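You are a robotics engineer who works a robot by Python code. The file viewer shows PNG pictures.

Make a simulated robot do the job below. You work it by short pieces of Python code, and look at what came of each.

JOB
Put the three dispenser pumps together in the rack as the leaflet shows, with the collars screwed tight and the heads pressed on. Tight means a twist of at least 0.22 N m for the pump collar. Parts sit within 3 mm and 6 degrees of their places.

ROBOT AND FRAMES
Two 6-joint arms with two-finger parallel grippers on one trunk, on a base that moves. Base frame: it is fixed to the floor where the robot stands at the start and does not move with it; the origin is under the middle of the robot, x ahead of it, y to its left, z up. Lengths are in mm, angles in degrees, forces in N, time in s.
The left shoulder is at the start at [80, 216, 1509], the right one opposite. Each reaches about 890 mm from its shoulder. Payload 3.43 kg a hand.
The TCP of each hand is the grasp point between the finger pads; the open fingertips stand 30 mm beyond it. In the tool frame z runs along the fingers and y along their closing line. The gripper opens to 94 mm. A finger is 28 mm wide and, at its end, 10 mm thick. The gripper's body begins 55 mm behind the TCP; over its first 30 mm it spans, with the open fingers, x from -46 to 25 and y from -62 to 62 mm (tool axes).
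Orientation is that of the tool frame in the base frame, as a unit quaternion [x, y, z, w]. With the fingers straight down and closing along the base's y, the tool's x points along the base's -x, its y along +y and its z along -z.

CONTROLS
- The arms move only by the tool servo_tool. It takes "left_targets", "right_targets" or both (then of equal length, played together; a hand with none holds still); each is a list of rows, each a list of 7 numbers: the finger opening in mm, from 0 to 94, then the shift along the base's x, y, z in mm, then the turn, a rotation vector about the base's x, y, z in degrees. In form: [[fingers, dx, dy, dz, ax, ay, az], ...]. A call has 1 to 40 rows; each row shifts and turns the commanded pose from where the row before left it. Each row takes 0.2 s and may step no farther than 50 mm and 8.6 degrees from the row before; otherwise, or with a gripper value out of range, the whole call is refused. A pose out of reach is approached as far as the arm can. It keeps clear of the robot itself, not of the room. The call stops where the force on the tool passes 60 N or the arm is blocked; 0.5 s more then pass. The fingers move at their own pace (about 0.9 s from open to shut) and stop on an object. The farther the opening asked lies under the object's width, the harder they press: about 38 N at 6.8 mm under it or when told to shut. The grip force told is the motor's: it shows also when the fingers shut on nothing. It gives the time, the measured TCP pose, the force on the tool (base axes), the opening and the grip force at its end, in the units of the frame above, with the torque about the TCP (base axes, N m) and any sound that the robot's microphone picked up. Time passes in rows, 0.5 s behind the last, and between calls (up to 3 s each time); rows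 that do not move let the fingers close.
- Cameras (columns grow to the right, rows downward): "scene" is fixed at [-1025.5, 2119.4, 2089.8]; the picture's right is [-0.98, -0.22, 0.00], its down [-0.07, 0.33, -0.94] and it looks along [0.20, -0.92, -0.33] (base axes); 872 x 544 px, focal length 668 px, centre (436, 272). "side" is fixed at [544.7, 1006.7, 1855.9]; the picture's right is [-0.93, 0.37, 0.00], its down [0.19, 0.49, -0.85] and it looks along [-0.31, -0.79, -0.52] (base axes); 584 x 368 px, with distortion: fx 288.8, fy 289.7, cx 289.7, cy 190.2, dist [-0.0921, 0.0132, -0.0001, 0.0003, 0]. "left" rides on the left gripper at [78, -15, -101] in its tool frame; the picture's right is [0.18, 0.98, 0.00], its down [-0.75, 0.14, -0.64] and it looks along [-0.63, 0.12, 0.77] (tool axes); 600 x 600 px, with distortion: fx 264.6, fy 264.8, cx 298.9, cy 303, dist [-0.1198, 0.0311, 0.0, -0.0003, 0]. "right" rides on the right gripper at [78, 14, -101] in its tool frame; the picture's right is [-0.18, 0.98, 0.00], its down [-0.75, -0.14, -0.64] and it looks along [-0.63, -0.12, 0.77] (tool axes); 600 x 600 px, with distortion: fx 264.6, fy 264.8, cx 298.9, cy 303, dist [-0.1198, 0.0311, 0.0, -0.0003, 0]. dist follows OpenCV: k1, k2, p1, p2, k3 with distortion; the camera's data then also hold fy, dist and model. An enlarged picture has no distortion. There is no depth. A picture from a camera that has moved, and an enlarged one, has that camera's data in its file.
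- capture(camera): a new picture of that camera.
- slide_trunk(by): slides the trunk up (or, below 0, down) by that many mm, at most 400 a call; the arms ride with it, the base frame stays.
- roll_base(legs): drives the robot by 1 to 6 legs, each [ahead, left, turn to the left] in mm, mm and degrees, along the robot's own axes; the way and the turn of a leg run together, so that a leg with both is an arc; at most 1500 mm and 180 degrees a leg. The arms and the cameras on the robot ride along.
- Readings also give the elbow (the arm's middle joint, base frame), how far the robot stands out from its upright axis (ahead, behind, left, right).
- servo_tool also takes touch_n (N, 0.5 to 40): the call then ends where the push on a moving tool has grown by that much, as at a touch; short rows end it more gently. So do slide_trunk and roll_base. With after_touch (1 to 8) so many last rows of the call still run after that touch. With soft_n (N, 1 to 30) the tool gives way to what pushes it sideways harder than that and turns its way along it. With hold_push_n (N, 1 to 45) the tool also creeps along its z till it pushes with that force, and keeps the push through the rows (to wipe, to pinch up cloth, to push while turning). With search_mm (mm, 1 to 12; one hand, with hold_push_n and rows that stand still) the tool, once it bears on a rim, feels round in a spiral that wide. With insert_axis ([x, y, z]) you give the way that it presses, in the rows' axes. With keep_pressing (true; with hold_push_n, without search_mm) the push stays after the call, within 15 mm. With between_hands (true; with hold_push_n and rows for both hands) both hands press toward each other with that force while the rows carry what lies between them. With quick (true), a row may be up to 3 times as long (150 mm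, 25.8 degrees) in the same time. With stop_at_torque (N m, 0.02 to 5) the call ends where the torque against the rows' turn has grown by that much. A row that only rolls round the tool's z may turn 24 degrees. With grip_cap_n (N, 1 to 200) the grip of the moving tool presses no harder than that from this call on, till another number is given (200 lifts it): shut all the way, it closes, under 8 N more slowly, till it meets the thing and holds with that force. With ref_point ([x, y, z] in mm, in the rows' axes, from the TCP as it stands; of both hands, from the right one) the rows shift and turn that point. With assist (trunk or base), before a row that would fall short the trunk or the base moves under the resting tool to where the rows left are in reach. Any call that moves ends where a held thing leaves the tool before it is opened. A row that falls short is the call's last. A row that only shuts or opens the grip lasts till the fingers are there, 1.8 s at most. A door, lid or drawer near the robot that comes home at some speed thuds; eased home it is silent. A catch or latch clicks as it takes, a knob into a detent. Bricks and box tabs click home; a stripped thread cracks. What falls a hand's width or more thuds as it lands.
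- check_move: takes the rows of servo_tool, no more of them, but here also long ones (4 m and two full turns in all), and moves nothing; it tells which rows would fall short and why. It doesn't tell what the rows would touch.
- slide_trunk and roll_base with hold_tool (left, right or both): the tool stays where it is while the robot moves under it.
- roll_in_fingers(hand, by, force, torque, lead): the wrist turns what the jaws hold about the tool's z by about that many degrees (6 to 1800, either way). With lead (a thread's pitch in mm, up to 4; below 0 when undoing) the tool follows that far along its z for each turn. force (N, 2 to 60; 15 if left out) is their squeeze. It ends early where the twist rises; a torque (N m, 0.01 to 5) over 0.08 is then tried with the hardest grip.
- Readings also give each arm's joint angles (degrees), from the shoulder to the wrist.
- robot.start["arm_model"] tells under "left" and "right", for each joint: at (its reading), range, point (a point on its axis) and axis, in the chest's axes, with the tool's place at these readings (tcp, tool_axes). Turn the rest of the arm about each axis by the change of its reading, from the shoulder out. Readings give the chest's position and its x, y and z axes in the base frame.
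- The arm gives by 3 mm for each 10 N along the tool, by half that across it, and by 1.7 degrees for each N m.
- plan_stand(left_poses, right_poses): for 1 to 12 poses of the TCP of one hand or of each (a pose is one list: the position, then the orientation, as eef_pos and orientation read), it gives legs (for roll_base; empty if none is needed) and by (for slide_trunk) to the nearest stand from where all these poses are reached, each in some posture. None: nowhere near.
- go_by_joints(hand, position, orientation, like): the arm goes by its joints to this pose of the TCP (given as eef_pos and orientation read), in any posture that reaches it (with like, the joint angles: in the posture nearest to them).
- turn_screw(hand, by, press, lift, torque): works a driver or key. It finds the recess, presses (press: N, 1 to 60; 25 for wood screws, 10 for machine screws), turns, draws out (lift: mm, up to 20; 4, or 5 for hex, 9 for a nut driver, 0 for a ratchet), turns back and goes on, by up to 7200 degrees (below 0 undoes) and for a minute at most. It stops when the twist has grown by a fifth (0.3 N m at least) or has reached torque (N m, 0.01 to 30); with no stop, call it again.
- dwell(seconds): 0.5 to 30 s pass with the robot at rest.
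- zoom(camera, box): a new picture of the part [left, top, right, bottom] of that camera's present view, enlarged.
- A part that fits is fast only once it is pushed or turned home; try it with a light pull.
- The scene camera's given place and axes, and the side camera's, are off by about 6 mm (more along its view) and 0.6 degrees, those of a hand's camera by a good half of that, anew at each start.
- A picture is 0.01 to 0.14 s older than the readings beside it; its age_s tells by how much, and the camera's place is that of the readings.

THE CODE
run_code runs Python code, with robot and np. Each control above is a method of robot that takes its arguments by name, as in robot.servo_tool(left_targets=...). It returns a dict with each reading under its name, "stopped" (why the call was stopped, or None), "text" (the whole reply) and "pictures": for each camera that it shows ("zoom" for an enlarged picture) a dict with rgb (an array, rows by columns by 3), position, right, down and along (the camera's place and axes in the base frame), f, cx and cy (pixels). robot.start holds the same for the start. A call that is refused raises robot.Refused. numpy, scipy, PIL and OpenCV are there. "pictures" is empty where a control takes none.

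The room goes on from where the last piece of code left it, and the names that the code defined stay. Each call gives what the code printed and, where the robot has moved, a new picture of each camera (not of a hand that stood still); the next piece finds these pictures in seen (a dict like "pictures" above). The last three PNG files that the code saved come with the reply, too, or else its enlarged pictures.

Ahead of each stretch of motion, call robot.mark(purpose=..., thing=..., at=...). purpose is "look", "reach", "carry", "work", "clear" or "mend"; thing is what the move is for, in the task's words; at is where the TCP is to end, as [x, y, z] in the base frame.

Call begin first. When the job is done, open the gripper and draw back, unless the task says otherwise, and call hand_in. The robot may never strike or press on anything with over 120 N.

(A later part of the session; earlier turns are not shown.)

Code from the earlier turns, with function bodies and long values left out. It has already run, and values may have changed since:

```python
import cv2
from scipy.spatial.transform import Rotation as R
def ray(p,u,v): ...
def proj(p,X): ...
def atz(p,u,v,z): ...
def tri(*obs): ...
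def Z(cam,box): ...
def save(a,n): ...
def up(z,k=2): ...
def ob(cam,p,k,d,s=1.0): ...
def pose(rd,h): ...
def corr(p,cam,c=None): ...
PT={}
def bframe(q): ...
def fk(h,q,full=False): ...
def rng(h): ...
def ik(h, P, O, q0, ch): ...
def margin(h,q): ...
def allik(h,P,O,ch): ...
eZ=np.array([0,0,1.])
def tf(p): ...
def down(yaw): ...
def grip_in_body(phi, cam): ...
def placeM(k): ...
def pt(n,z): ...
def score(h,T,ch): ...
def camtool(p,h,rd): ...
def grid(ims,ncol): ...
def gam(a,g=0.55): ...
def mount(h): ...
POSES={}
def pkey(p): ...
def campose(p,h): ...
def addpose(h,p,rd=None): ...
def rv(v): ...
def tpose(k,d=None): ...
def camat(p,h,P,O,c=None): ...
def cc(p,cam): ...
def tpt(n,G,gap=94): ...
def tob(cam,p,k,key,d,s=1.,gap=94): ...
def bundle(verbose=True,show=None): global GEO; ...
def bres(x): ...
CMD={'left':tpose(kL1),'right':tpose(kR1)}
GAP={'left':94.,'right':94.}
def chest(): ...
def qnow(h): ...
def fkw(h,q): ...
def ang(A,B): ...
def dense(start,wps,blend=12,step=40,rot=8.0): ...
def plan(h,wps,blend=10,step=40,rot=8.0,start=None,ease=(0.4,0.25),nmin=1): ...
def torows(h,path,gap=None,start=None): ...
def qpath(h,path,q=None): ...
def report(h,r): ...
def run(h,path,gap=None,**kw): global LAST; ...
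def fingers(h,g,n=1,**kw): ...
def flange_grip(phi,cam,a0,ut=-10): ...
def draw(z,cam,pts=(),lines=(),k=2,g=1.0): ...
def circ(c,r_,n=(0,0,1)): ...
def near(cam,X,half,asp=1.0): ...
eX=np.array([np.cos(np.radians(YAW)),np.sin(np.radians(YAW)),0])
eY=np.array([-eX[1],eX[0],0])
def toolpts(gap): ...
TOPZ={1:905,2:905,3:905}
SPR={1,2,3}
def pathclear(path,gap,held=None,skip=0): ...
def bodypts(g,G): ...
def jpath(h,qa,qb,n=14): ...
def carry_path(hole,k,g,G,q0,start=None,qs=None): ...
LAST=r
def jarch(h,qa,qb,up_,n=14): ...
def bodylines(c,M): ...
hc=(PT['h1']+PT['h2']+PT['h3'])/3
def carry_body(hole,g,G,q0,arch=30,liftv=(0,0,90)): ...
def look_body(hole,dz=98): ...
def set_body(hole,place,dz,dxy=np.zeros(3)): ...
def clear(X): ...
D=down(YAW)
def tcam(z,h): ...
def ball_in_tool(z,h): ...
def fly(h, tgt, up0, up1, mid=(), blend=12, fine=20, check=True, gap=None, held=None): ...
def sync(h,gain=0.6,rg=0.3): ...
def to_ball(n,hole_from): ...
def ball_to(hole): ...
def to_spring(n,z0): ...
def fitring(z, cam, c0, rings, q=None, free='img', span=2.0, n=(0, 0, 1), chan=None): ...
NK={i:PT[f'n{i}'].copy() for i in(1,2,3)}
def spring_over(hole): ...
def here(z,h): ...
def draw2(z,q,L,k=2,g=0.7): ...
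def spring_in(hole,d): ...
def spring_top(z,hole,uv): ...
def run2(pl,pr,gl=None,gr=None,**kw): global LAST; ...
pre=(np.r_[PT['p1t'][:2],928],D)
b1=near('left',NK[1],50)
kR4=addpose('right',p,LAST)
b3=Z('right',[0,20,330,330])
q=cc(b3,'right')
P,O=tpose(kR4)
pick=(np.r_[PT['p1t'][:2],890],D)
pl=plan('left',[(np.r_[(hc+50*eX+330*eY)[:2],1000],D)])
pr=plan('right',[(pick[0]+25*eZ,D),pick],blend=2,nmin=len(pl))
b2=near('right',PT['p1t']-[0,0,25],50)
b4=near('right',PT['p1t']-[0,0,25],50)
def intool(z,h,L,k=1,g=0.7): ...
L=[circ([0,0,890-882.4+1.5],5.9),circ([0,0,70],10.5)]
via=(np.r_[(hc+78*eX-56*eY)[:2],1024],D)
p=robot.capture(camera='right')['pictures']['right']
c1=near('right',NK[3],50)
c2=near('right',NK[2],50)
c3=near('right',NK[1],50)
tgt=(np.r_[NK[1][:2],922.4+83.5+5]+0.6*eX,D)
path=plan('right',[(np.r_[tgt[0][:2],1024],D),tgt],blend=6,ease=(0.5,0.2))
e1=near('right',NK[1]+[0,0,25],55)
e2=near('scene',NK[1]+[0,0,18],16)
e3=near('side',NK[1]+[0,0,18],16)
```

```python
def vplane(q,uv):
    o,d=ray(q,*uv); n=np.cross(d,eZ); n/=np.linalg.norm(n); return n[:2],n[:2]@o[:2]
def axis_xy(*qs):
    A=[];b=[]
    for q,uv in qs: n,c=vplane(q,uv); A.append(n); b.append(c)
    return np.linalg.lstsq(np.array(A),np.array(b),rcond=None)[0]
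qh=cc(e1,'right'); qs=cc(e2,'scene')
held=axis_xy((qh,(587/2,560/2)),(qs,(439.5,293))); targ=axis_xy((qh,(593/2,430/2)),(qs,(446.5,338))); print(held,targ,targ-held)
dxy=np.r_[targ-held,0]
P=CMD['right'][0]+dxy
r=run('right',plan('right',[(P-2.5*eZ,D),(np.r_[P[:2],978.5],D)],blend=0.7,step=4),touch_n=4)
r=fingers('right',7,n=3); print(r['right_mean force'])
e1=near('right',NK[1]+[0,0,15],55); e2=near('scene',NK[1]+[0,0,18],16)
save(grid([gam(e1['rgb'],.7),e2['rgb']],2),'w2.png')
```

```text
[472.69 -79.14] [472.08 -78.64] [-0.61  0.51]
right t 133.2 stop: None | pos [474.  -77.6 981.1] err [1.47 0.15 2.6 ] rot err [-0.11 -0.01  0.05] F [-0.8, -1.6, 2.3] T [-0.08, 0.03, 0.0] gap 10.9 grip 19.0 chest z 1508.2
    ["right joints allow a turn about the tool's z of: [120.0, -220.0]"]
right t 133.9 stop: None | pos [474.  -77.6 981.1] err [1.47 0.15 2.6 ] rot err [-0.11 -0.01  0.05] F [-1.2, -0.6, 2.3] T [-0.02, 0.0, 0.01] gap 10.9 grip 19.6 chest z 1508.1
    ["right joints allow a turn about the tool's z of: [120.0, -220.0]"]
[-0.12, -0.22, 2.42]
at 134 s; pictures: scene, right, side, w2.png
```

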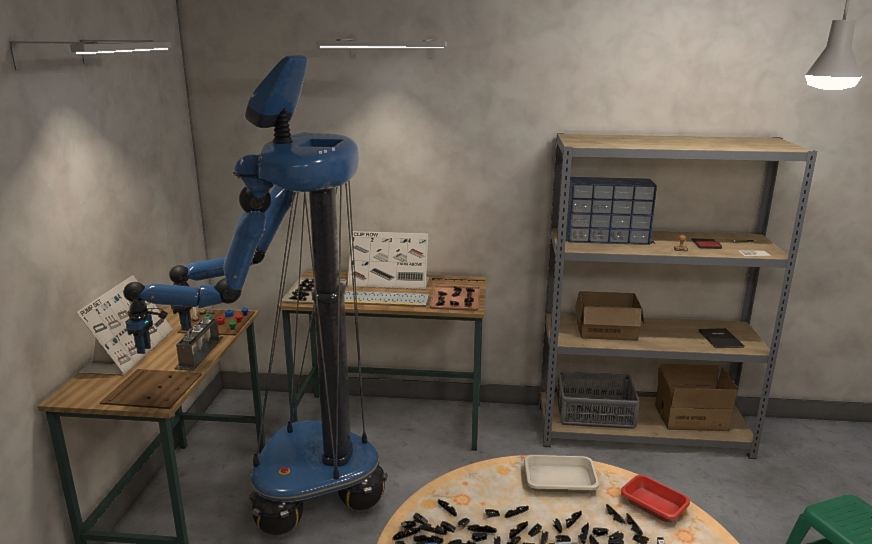

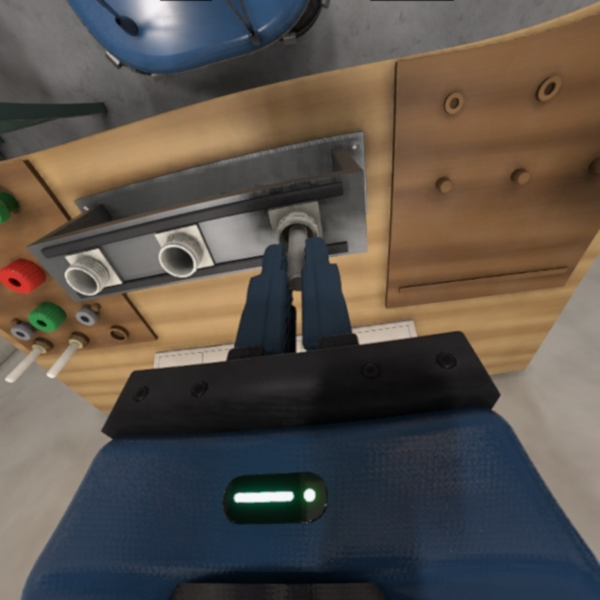

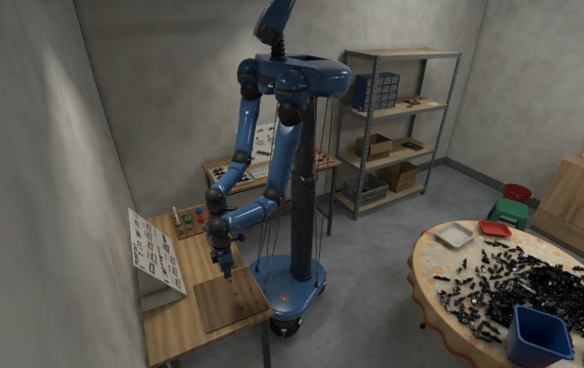

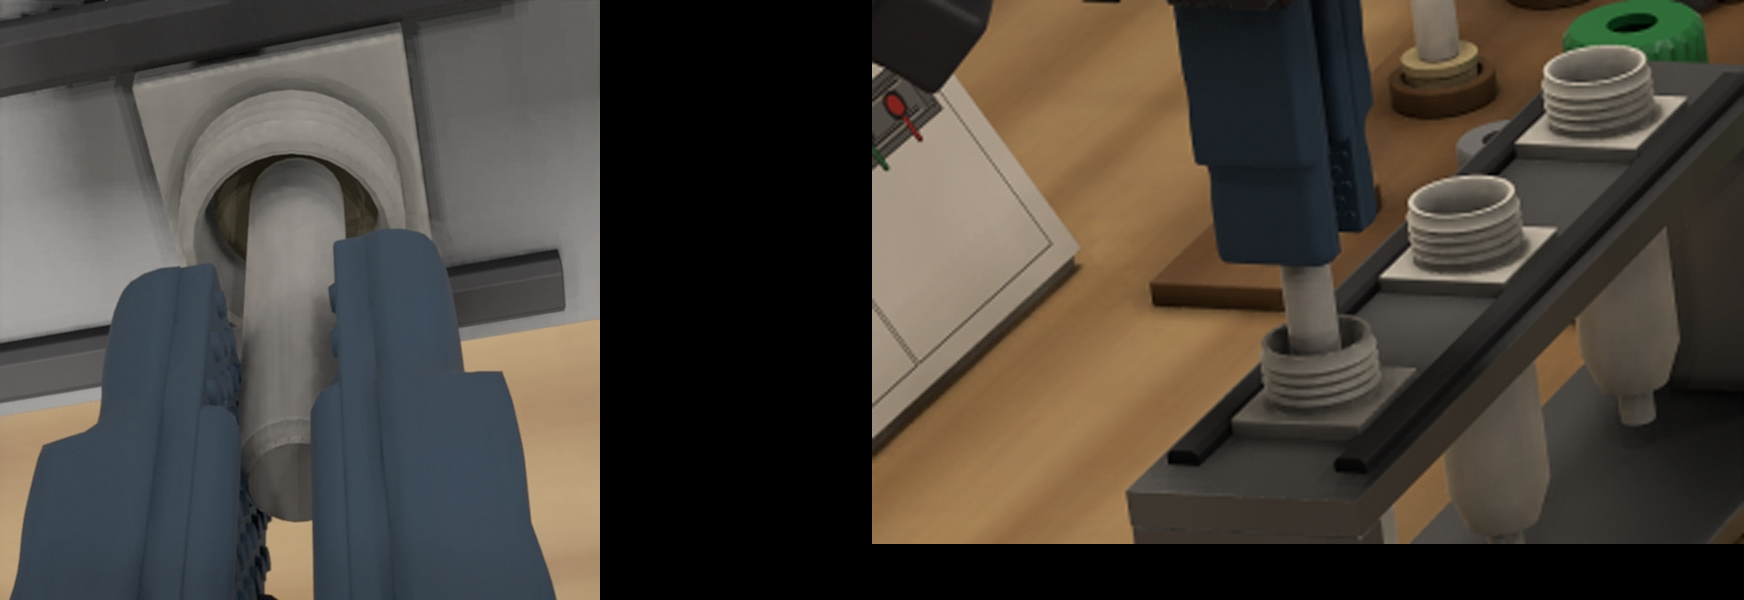

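```python
robot.mark(purpose='clear',thing='first piston',at=list(map(float,CMD['right'][0]+[0,0,40])))
r=fingers('right',26)
CMD['right']=(CMD['right'][0]+[0.4,-0.3,0.8],D); TOPZ[1]=976
def to_piston(n):
    pick=(np.r_[PT[n][:2],890],D)
    path=fly('right',pick,1024,965,mid=[(np.r_[(hc+120*eX-170*eY)[:2],1010],D)],blend=9); print(np.array([p for p,o in path[:4]])-CMD['right'][0],pathclear(path[:-3],26,skip=3))
    robot.mark(purpose='reach',thing='next piston',at=list(map(float,pick[0])))
    r=run('right',path,26); sync('right',0.3,0)
    b2=near('right',PT[n]-[0,0,25],50)
    r=fingers('right',7)
    return b2
b2=to_piston('p2t')
e2=near('scene',NK[1]+[0,0,28],20)
save(grid([intool(b2,'right',L),draw(e2,'scene',[],[circ(NK[1]+[0,0,50],6),circ(NK[1],13.1)],k=1)],2),'w2.png')
```

```text
right t 134.7 stop: None | pos [473.7 -77.7 978.3] err [ 1.17  0.05 -0.2 ] rot err [-0.11 -0.01  0.05] F [-0.7, 0.4, 0.4] T [0.01, 0.03, -0.02] gap 25.9 grip 0.0 chest z 1508.1
    ["right joints allow a turn about the tool's z of: [120.0, -220.0]"]
17 rows; margin 11.6 every row is in reach
[[  0.    -0.    13.44]
 [  1.39  -2.24  39.88]
 [ 21.06 -33.89  42.72]
 [ 41.29 -66.46  40.82]] {'table': (99, 13), 'rack': (83, 4), 'top1': (33, 3), 'top2': (67, 3), 'top3': (73, 5), 'leaf': (144, 11)}
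right t 138.6 stop: None | pos [ 671.5 -449.9  889.5] err [-0.89 -1.49 -0.5 ] rot err [-0.11 -0.01  0.05] F [0.0, 0.0, 0.0] T [-0.01, 0.01, -0.03] gap 25.9 grip 0.0 chest z 1508.1
    ["right joints allow a turn about the tool's z of: [170.0, -170.0]"]
   sync [ 0.06 -1.71  0.1 ] [-0.08 -0.08  0.09]
right t 139.6 stop: None | pos [ 672.6 -449.2  890.2] err [ 0.19 -0.27  0.17] rot err [-0.12  0.11  0.05] F [0.3, 0.2, 0.7] T [-0.03, -0.04, -0.01] gap 10.8 grip 19.5 chest z 1508.1
    ["right joints allow a turn about the tool's z of: [170.0, -170.0]"]
at 140 s; pictures: scene, right, side, w2.png
```

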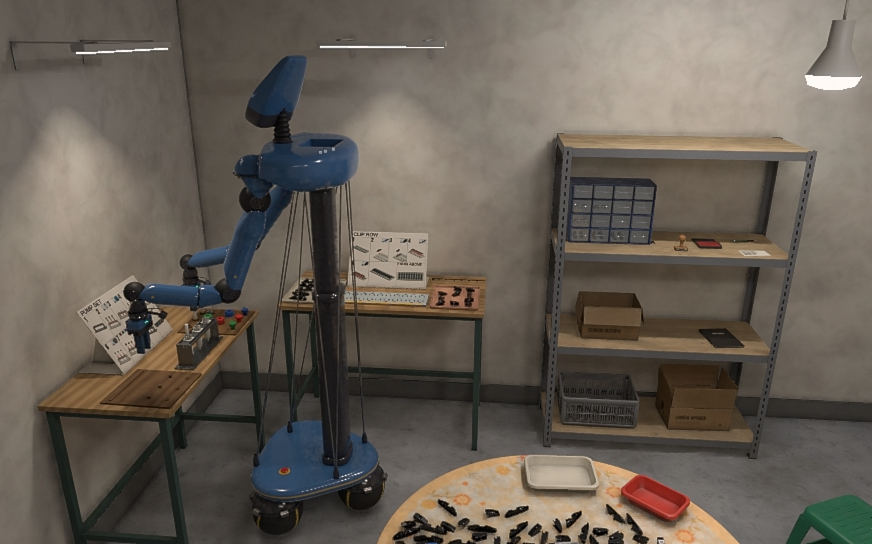

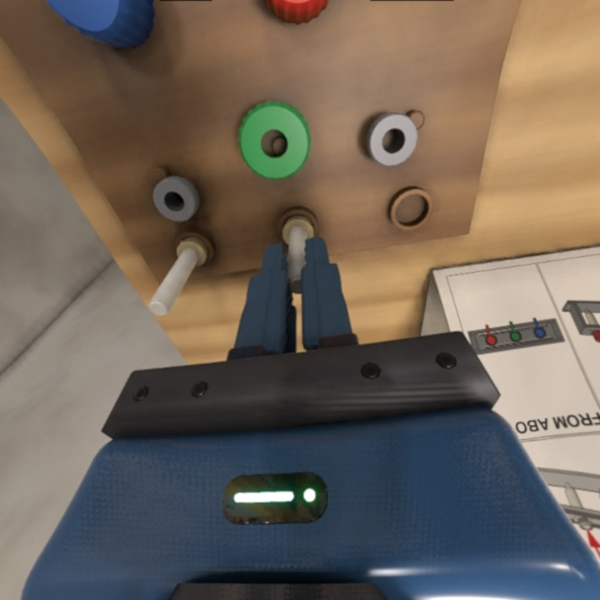

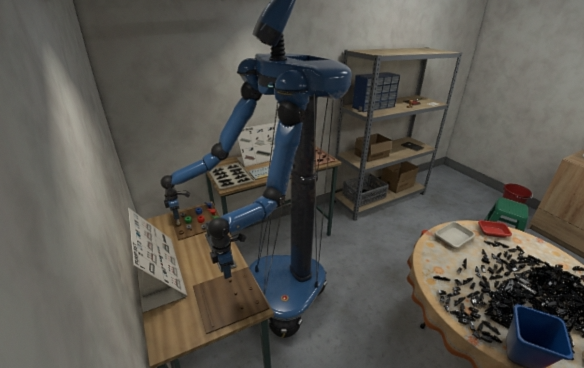

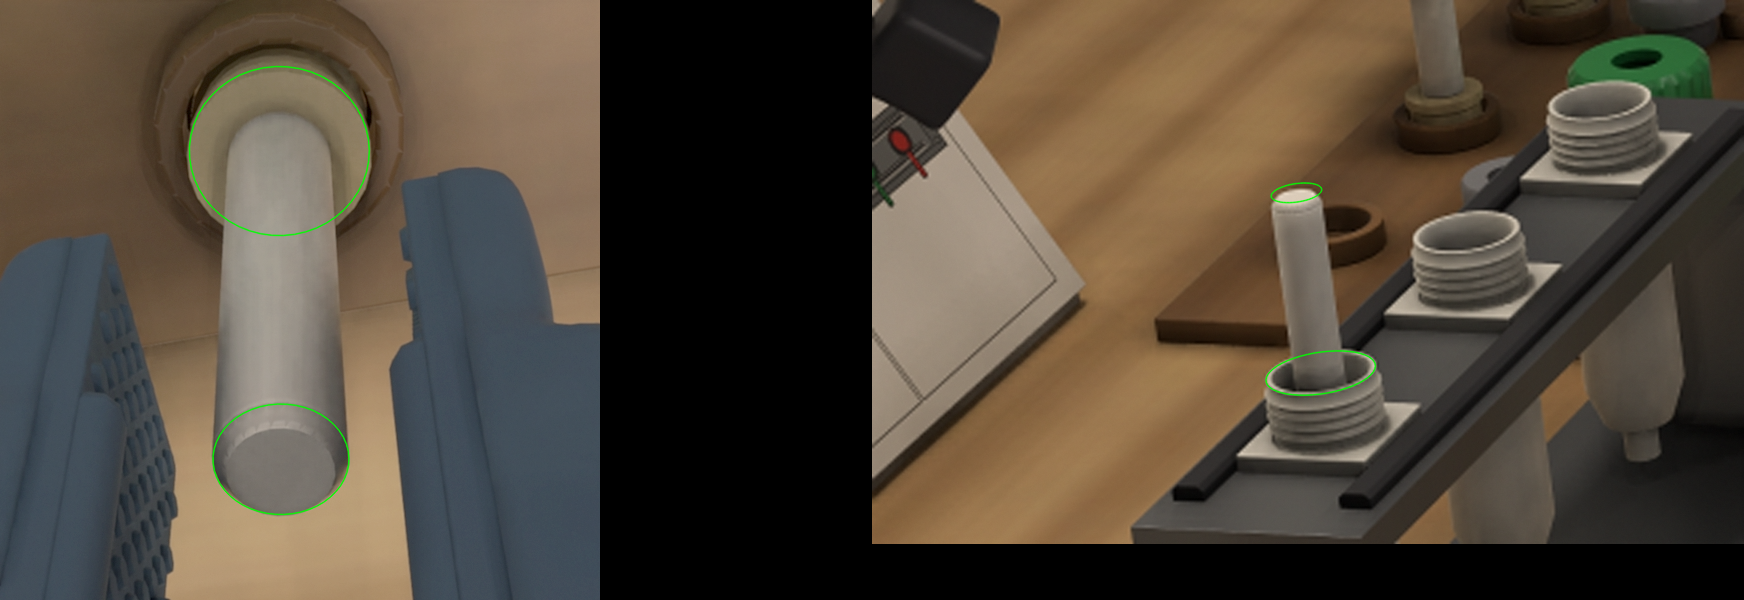

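```python
def piston_over(i):
    tgt=(np.r_[NK[i][:2],922.4+83.5+5],D)
    path=fly('right',tgt,985,1024,mid=[(np.r_[(hc+50*eX-150*eY)[:2],1022],D)]); print(np.array([p for p,o in path[:3]])-CMD['right'][0],pathclear(path[:-3],11,[[0,0,84],[11,0,84],[0,11,84],[0,-11,84]],skip=3))
    robot.mark(purpose='carry',thing=f'piston to body {i} from the left',at=[float(NK[i][0]),float(NK[i][1]),980.])
    r=run('right',path)
    e1=near('right',NK[i]+[0,0,15],50); e2=near('scene',NK[i]+[0,0,10],14)
    return e1,e2
def ruler(im,step=50):
    im=np.ascontiguousarray(im)
    for x in range(0,im.shape[1],step):
        cv2.line(im,(x,0),(x,8),(0,255,255),1); 
        if x%100==0: cv2.putText(im,str(x),(x+2,20),cv2.FONT_HERSHEY_SIMPLEX,0.4,(0,255,255),1)
    return im
e1,e2=piston_over(2)
P0=CMD['right'][0]
q=here(e1,'right')
cn,uvn,s1=fitring(e1,'right',NK[2],[(11.7,0,1)],q=q); 
yel=lambda a:(a[...,0]-a[...,2])/(a.sum(2)+30)*60
cp,uvp,s2=fitring(e1,'right',P0-[0,0,70.5],[(10.8,0,0)],q=q,chan=yel); print(cn-NK[2],s1,cp-P0,s2,(cn-cp)[:2])
save(draw2(e1,q,[circ(cn,11.7),circ(cp,10.8)]),'w1.png'); save(up(e2),'w2.png')
```

```text
15 rows; margin 6.7 every row is in reach
[[ 0.    0.   12.92]
 [ 0.    0.   38.75]
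 [-0.18  0.21 75.65]] {'table': (98, 3), 'rack': (33, 8), 'top1': (90, 11), 'top2': (18, 11), 'top3': (17, 10), 'leaf': (160, 5)}
right t 143.0 stop: None | pos [ 484.2 -162.4 1008.9] err [ 1.4   1.11 -2.  ] rot err [-0.11 -0.01  0.05] F [-0.4, -1.0, -0.4] T [0.02, -0.01, 0.02] gap 10.8 grip 19.2 chest z 1508.1
    ["right joints allow a turn about the tool's z of: [130.0, -210.0]"]
[ 0.48 -0.79  0.  ] 0.3741644150296876 [  1.74   0.01 -70.5 ] 0.49529366324588464 [-1.26 -0.8 ]
at 143 s; pictures: scene, right, side, w1.png, w2.png
```

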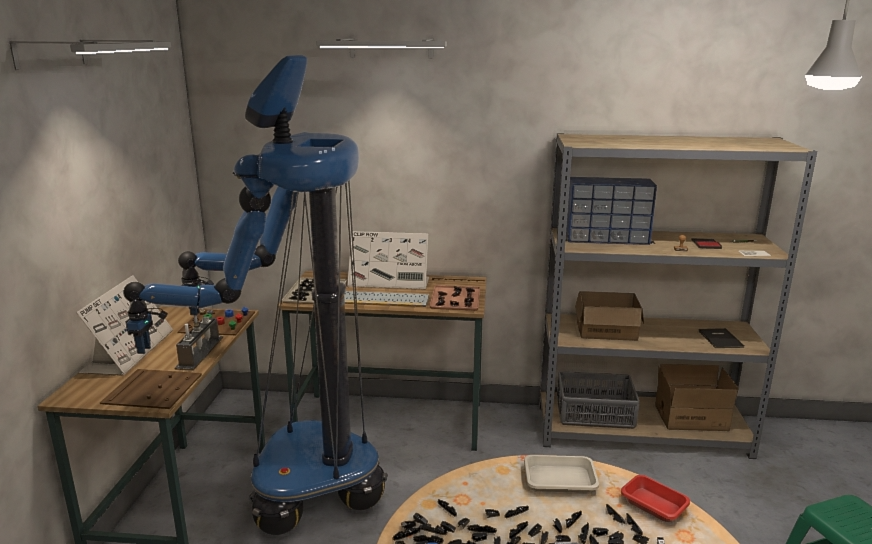

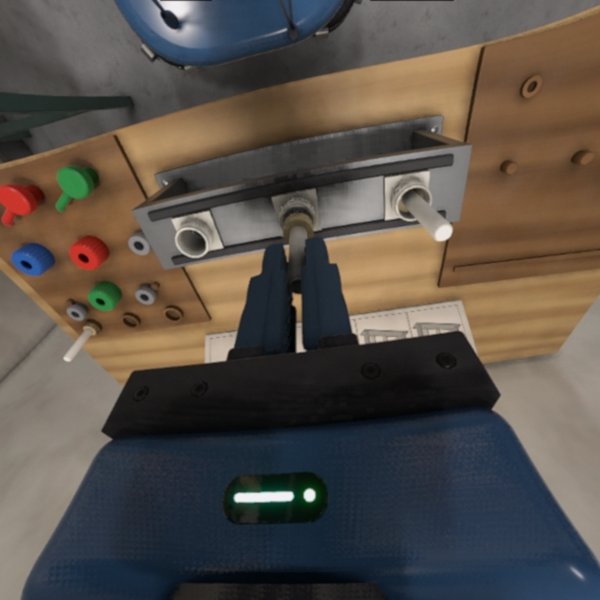

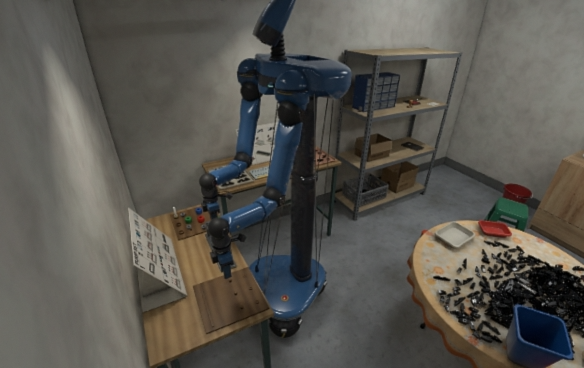

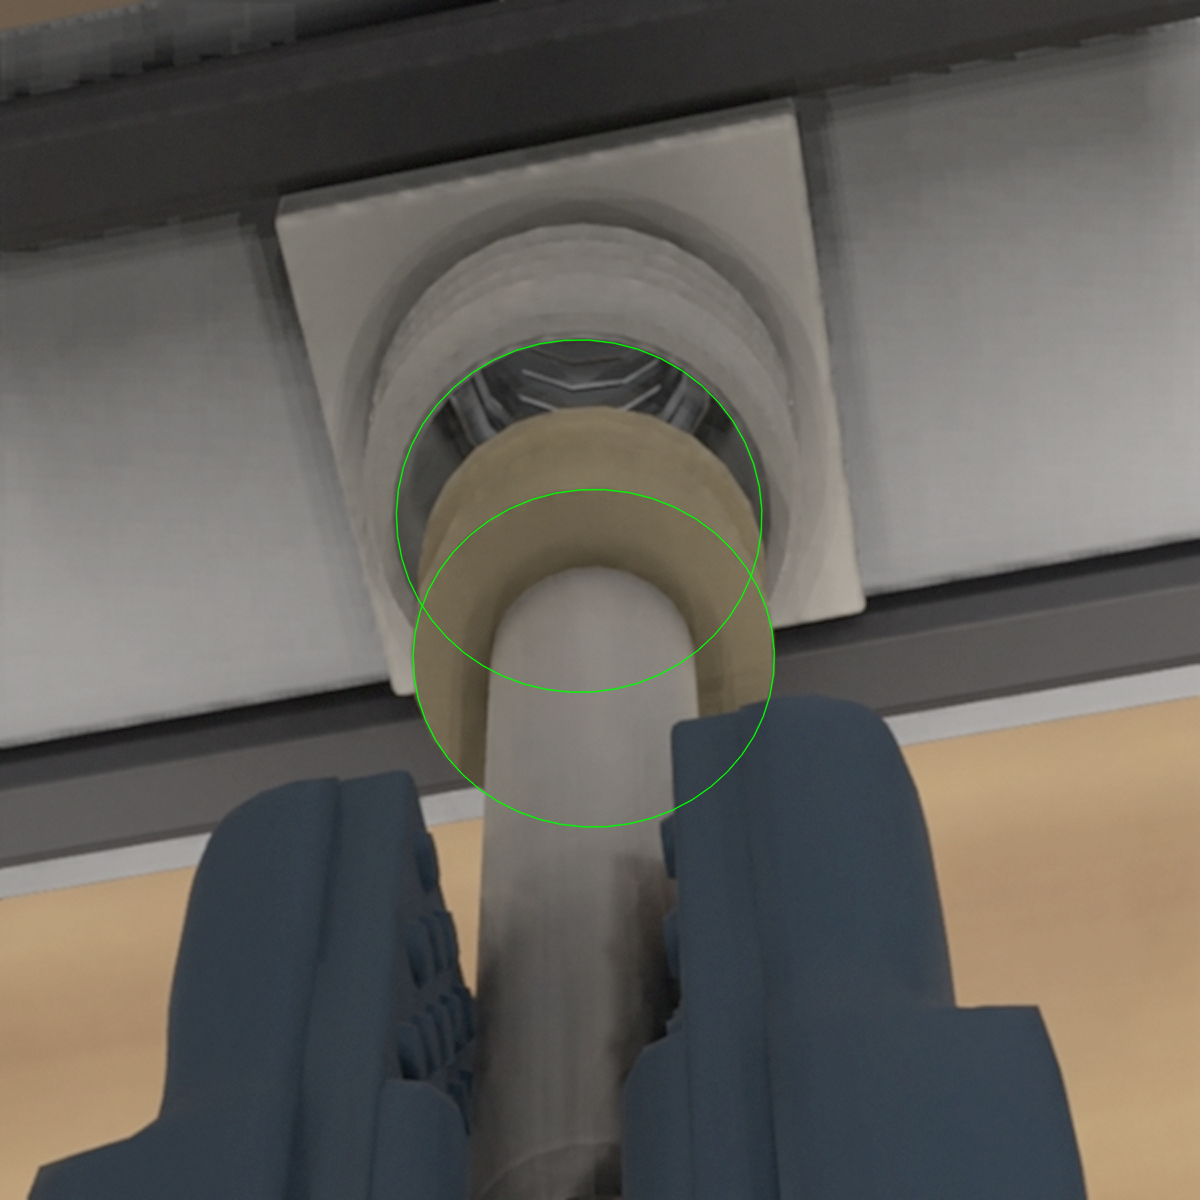

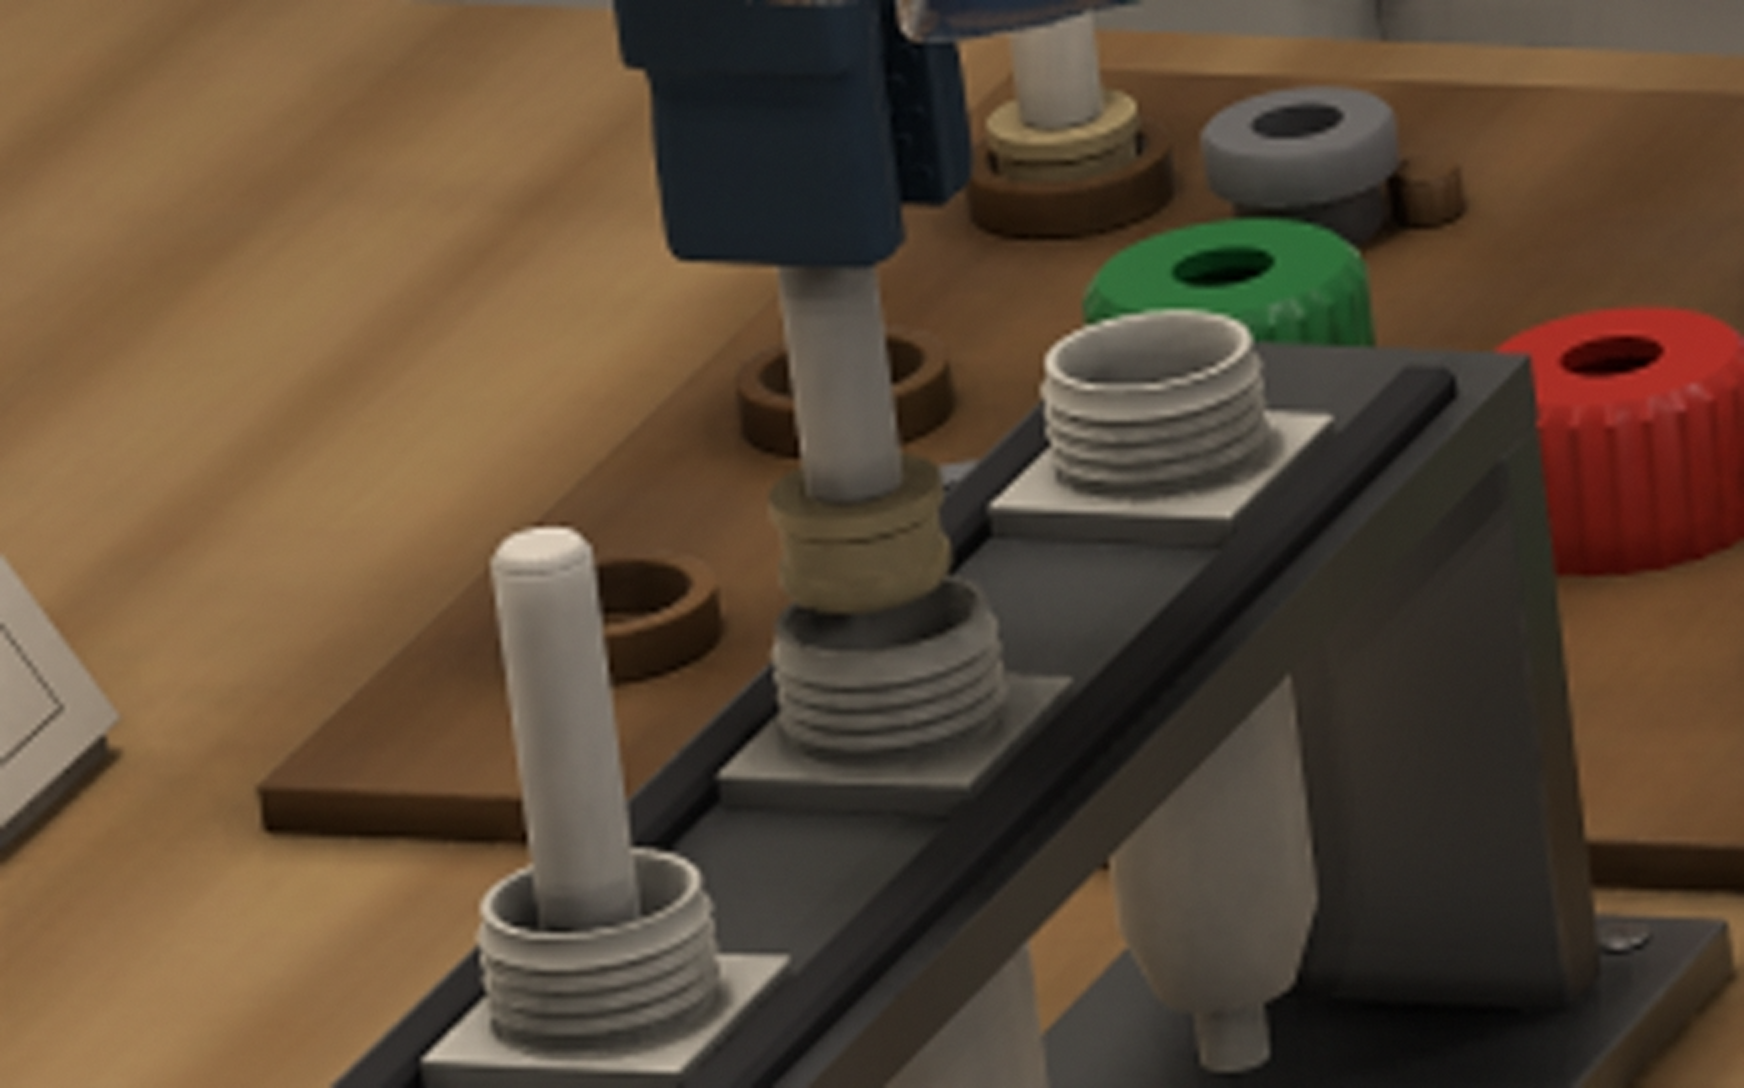

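```python
def meas_piston(i,show=True):
    e1=near('right',NK[i]+[0,0,15],50); P0=CMD['right'][0]; q=here(e1,'right')
    cn,uvn,s1=fitring(e1,'right',NK[i],[(11.7,0,1)],q=q,span=3)
    cp,uvp,s2=fitring(e1,'right',P0-[0,0,70.5],[(10.8,0,0)],q=q,chan=yel,span=3); print('neck',cn-NK[i],round(s1,2),'piston',cp-P0,round(s2,2),'corr',(cn-cp)[:2],'cam',campose(e1,'right')[0]-P0)
    if show: save(draw2(e1,q,[circ(cn,11.7),circ(cp,10.8)],k=1),'w1.png')
    return np.r_[(cn-cp)[:2],0]
meas_piston(2,False)
r=robot.dwell(seconds=0.6); LAST=r; report('right',r)
d=meas_piston(2)
```

```text
neck [ 0.52 -0.79  0.  ] 0.37 piston [ -2.71  -0.05 -70.5 ] 0.6 corr [ 3.23 -0.74] cam [ 1.46 -0.4  -2.73]
right t 143.6 stop: None | pos [ 484.4 -162.5 1009.3] err [ 1.6   1.01 -1.6 ] rot err [-0.12  0.11  0.05] F [-0.7, -0.4, 0.9] T [0.0, 0.03, 0.0] gap 10.8 grip 19.4 chest z 1508.1
neck [ 0.07 -0.76  0.  ] 0.39 piston [ -3.02  -0.03 -70.5 ] 0.6 corr [ 3.09 -0.73] cam [ 1.59 -0.58 -2.32]
at 144 s; pictures: scene, side, w1.png
```

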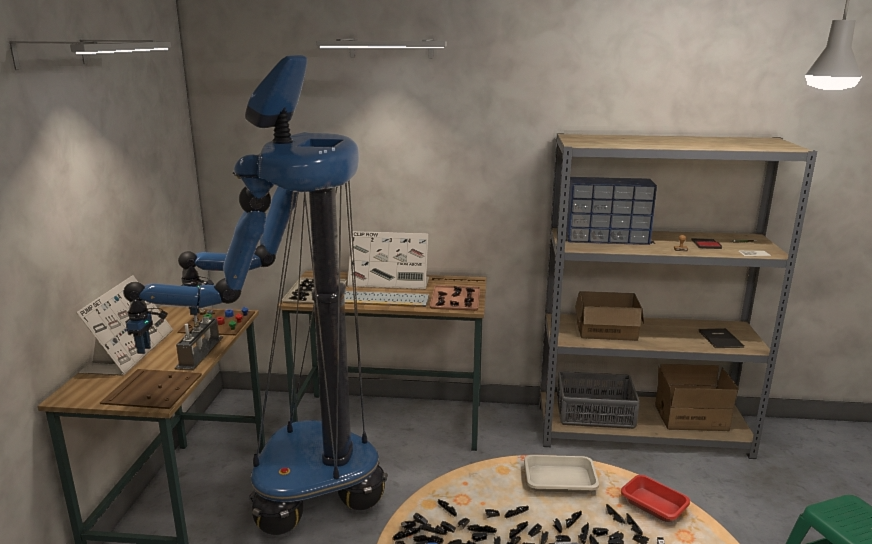

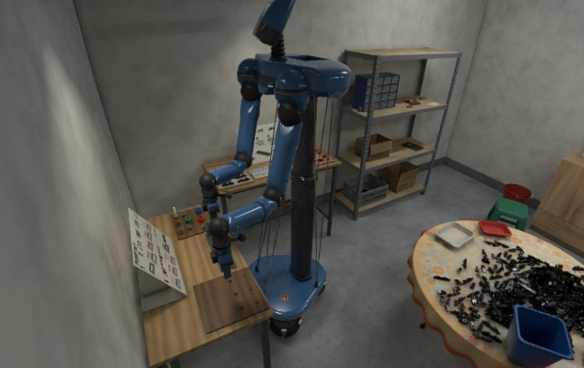

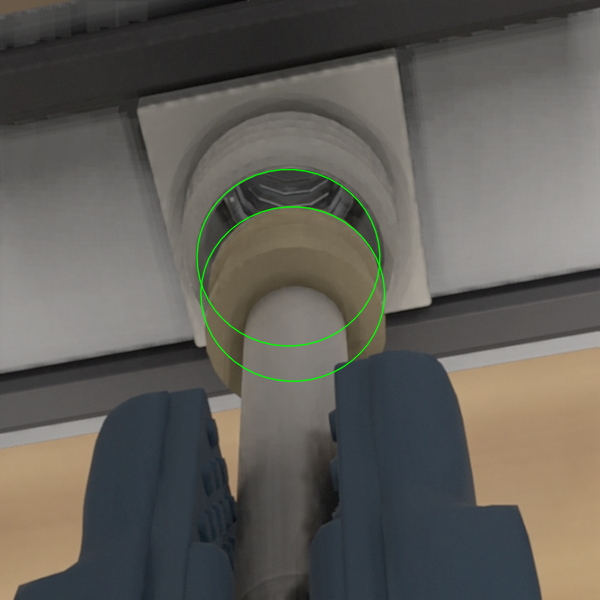

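```python
def piston_in(i,d):
    P=CMD['right'][0]+d
    r=run('right',plan('right',[(P-2.0*eZ,D),(np.r_[P[:2],979.5],D)],blend=0.7,step=4),touch_n=4)
    z=r['right_eef_pos'][2]
    e1=near('right',NK[i]+[0,0,15],55)
    if z<985:
        robot.mark(purpose='clear',thing='piston',at=list(map(float,CMD['right'][0]+[0,0,40])))
        r=fingers('right',26); sync('right',0.5,0); TOPZ[i]=976
    return z<985,e1
CMD['right']=(CMD['right'][0]+[0,0,-1.5],D)
ok,e1=piston_in(2,np.array([-1.2,-0.8,0]))
if ok:
    b2=to_piston('p3t')
    save(grid([gam(e1['rgb'],.7),intool(b2,'right',L)],2),'w0.png')
    e1,e2=piston_over(3)
    P0=CMD['right'][0]; q=here(e1,'right')
    cn,uvn,s1=fitring(e1,'right',NK[3],[(11.7,0,1)],q=q); cp,uvp,s2=fitring(e1,'right',P0-[0,0,70.5]+0.5*eX,[(10.8,0,0)],q=q,chan=yel,span=1.5); print(cn-NK[3],s1,cp-P0,s2,(cn-cp)[:2])
    save(draw2(e1,q,[circ(cn,11.7),circ(cp,10.8)]),'w1.png'); save(up(e2),'w2.png')
```

```text
right t 145.9 stop: None | pos [ 481.9 -163.5  980.8] err [0.3  0.81 1.3 ] rot err [-0.12  0.11  0.05] F [-0.4, 0.4, 0.4] T [-0.02, 0.01, 0.0] gap 10.8 grip 19.7 chest z 1508.1
    ["right joints allow a turn about the tool's z of: [130.0, -210.0]"]
right t 146.7 stop: None | pos [ 482.8 -163.9  982.5] err [1.2  0.41 3.  ] rot err [-0.12  0.11  0.05] F [-0.7, 0.5, -0.3] T [0.05, -0.02, -0.01] gap 25.6 grip 0.0 chest z 1508.1
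    ["right joints allow a turn about the tool's z of: [130.0, -210.0]"]
   sync [1.05 0.34 2.04] [-0.1   0.07  0.07]
17 rows; margin 8.8 every row is in reach
[[  0.    -0.    13.4 ]
 [  2.26  -2.48  39.49]
 [ 27.55 -30.27  40.72]
 [ 53.25 -58.52  38.14]] {'table': (99, 13), 'rack': (84, 3), 'top1': (112, 3), 'top2': (32, 3), 'top3': (67, 3), 'leaf': (152, 8)}
right t 150.4 stop: None | pos [ 681.7 -526.1  889.5] err [-0.4   0.72 -0.5 ] rot err [-0.12  0.11  0.05] F [0.4, -0.4, 0.4] T [-0.01, -0.02, -0.01] gap 25.6 grip 0.1 chest z 1508.1
    ["right joints allow a turn about the tool's z of: [180.0, -160.0]"]
   sync [ 0.31  0.89 -0.89] [-0.09  0.12  0.09]
right t 151.4 stop: None | pos [ 681.1 -526.2  890. ] err [-1.09  0.35  0.27] rot err [-0.24  0.1   0.05] F [0.2, -0.7, -0.9] T [-0.02, 0.04, -0.02] gap 10.9 grip 19.1 chest z 1508.1
    ["right joints allow a turn about the tool's z of: [180.0, -160.0]"]
14 rows; margin 5.7 every row is in reach
[[ 0.   -0.   13.83]
 [ 0.   -0.   41.49]
 [-0.38  0.64 80.98]] {'table': (98, 3), 'rack': (34, 10), 'top1': (169, 10), 'top2': (87, 10), 'top3': (19, 10), 'leaf': (167, 6)}
right t 154.6 stop: None | pos [ 492.7 -248.3 1012.2] err [-0.23 -0.73  1.3 ] rot err [-0.11 -0.01  0.05] F [0.1, 0.2, 0.1] T [0.01, -0.02, 0.0] gap 10.9 grip 18.9 chest z 1508.1
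    ["right joints allow a turn about the tool's z of: [140.0, -200.0]"]
[0.54 0.72 0.  ] 0.5211217362176909 [ -1.64   0.06 -70.5 ] 0.6051546530572255 [2.18 0.66]
at 155 s; pictures: scene, right, side, w0.png, w1.png, w2.png
```

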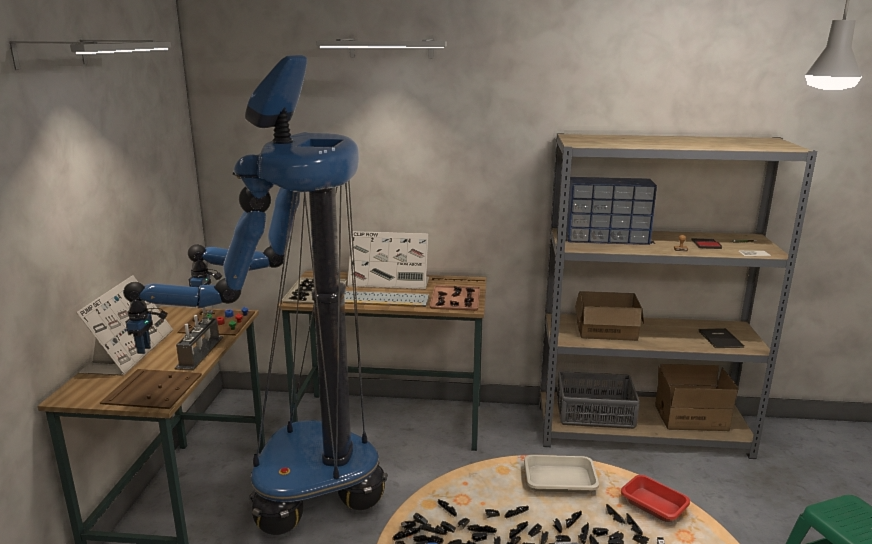

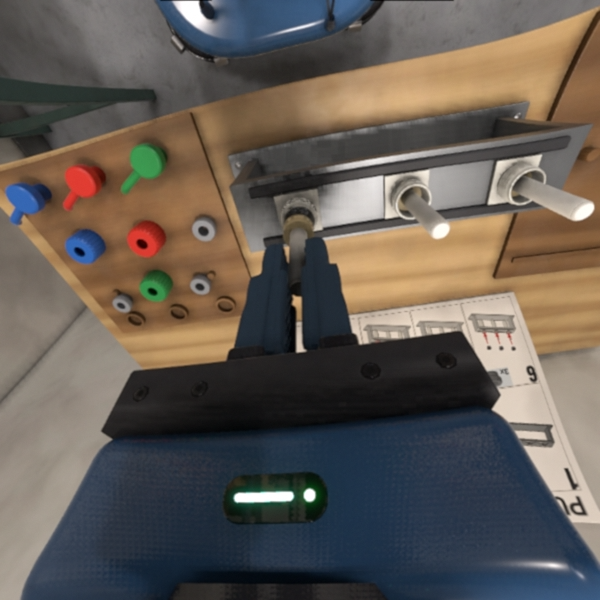

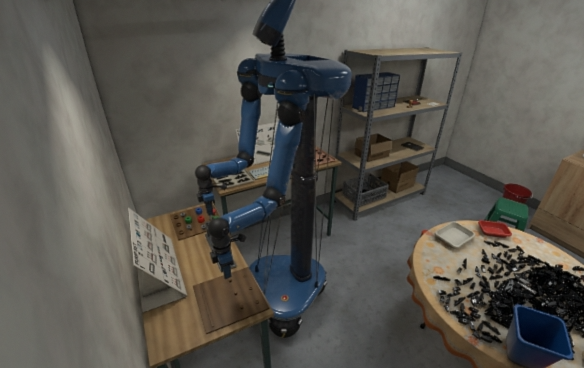

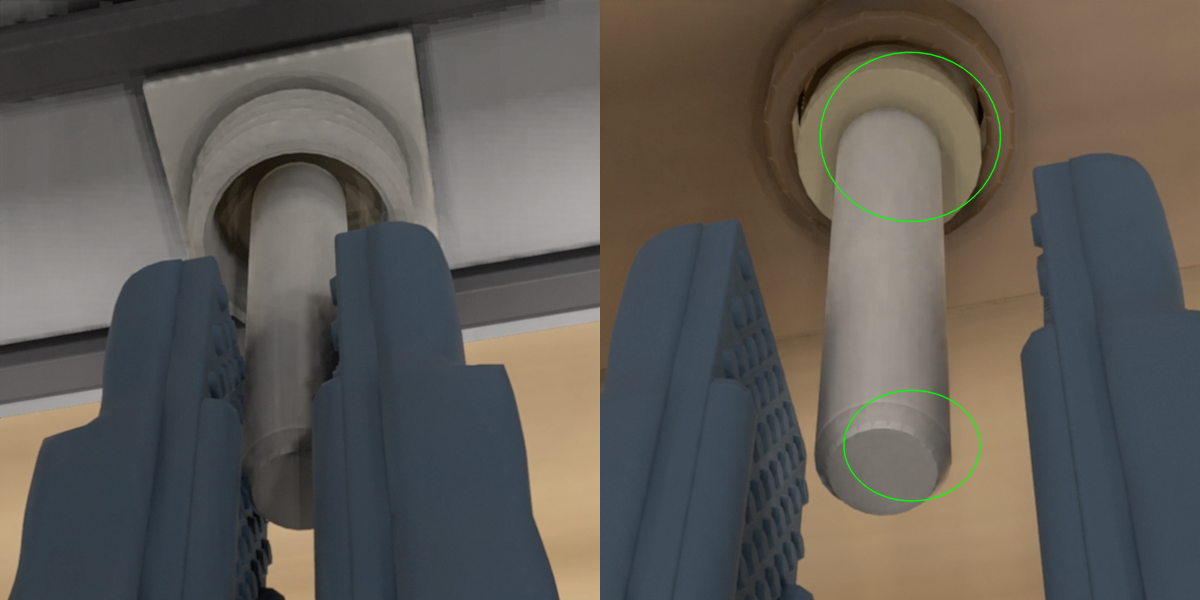

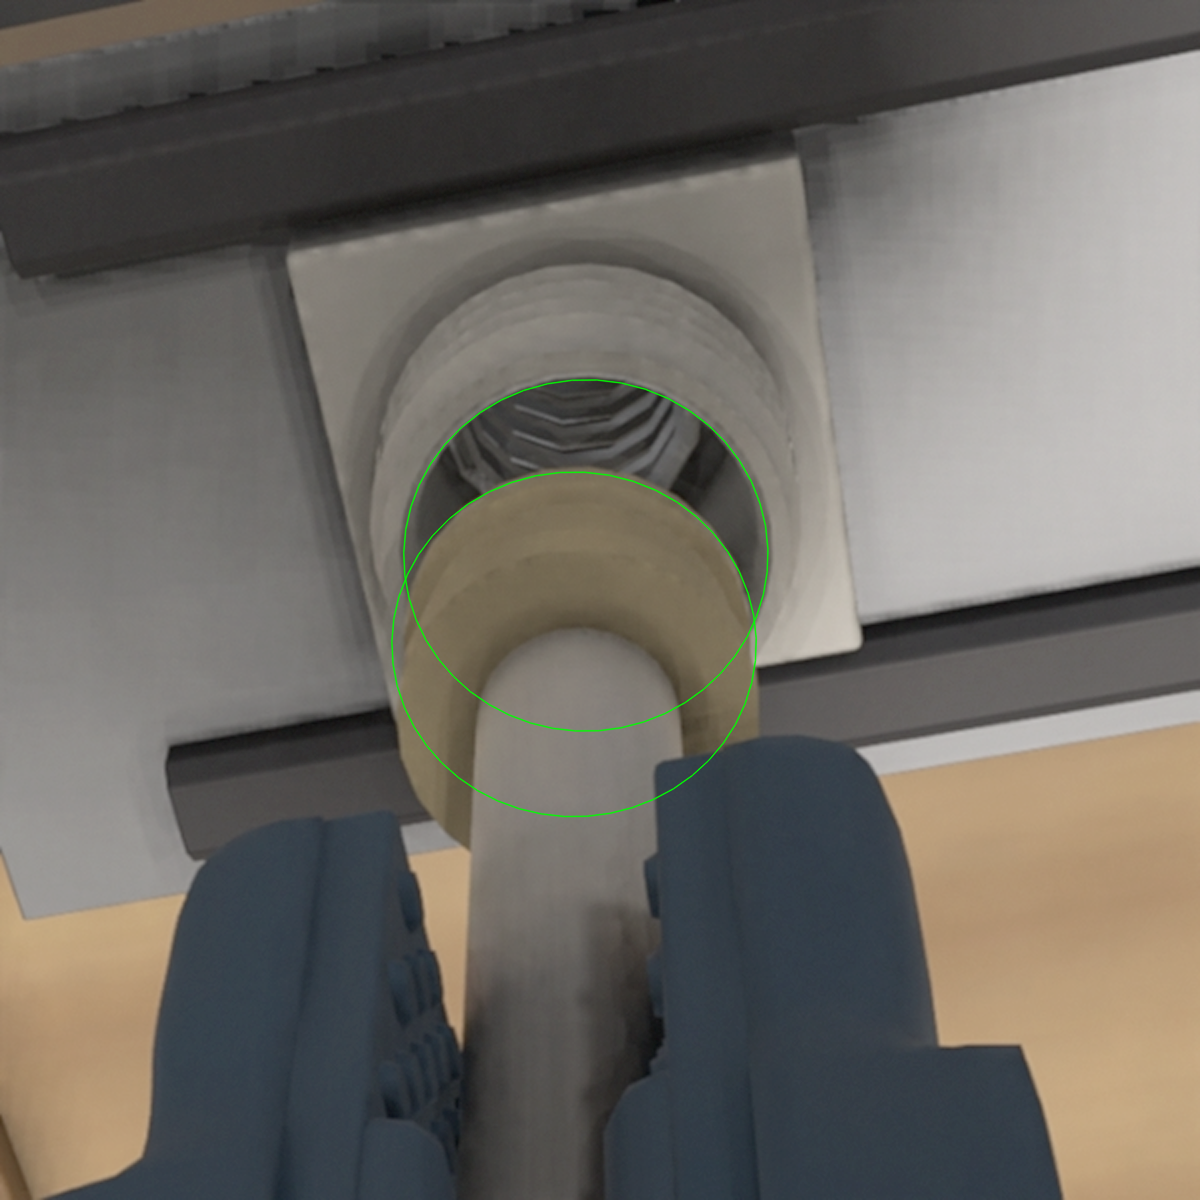

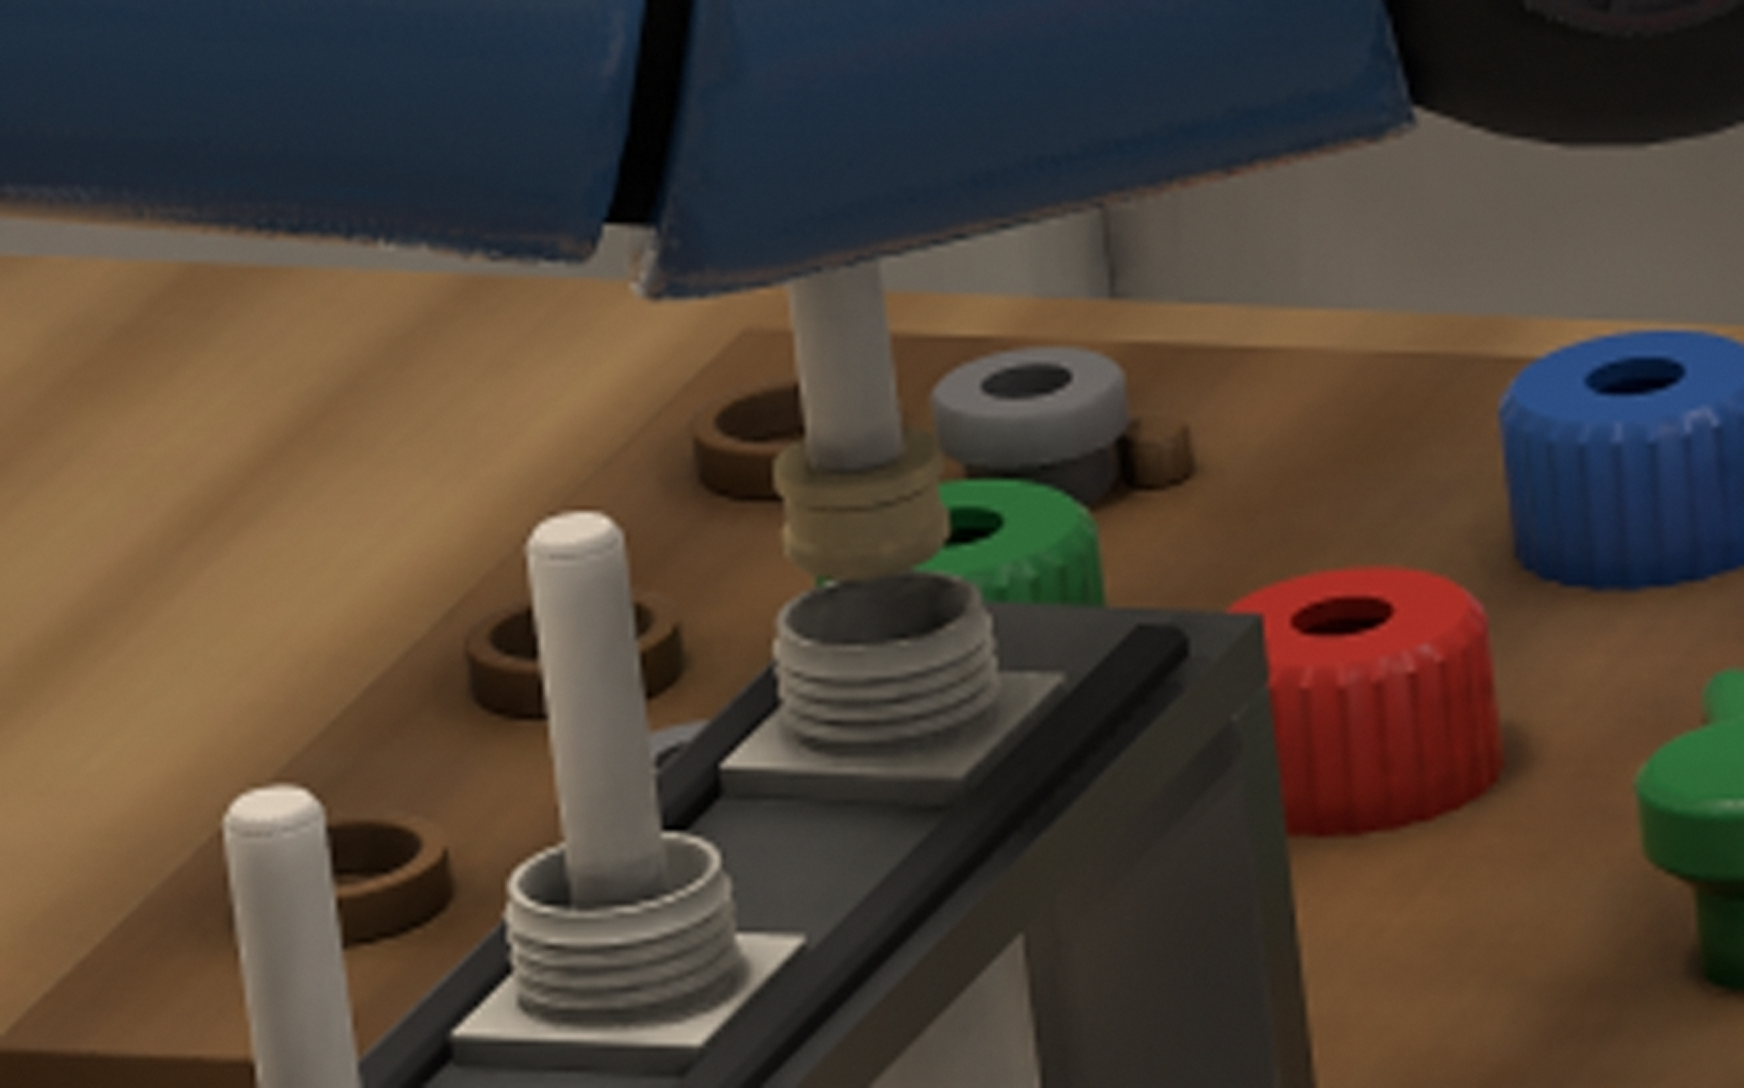

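```python
def offs(e1,e2,hh,hs,th,ts,h='right'):
    qh=cc(e1,h); qs=cc(e2,'scene'); f=lambda uv:(uv[0]/2,uv[1]/2)
    held=axis_xy((qh,f(hh)),(qs,f(hs))); targ=axis_xy((qh,f(th)),(qs,f(ts))); print(held,targ,targ-held); return np.r_[targ-held,0]
d=offs(e1,e2,(578,720),(866,525),(586,555),(884,645))
CMD['right']=(CMD['right'][0]+[0,0,0.8],D)
ok,e1=piston_in(3,d)
e2=near('scene',NK[2]+[0,0,25],24); e3=near('right',NK[3]+[0,0,25],60)
f1=near('right',PT['bu1'],40); f2=near('right',PT['bu2'],40)
save(grid([gam(e3['rgb'],.7),e2['rgb']],2),'w0.png')
```

```text
[ 494.41 -248.95] [ 493.59 -248.41] [-0.82  0.54]
right t 157.0 stop: None | pos [ 492.4 -246.2  979.3] err [ 0.28  0.82 -0.2 ] rot err [0.   0.   0.05] F [-0.3, -0.4, 0.3] T [0.02, -0.01, -0.01] gap 10.9 grip 18.9 chest z 1508.1
    ["right joints allow a turn about the tool's z of: [140.0, -200.0]"]
right t 157.8 stop: None | pos [ 491.7 -248.1  978.4] err [-0.42 -1.08 -1.1 ] rot err [0.   0.   0.16] F [0.4, 0.3, -0.4] T [0.02, 0.03, 0.0] gap 26.0 grip 0.0 chest z 1508.1
    ["right joints allow a turn about the tool's z of: [140.0, -200.0]"]
   sync [-0.39 -0.45 -1.01] [-0.06  0.08  0.08]
at 158 s; pictures: scene, right, side, w0.png
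```

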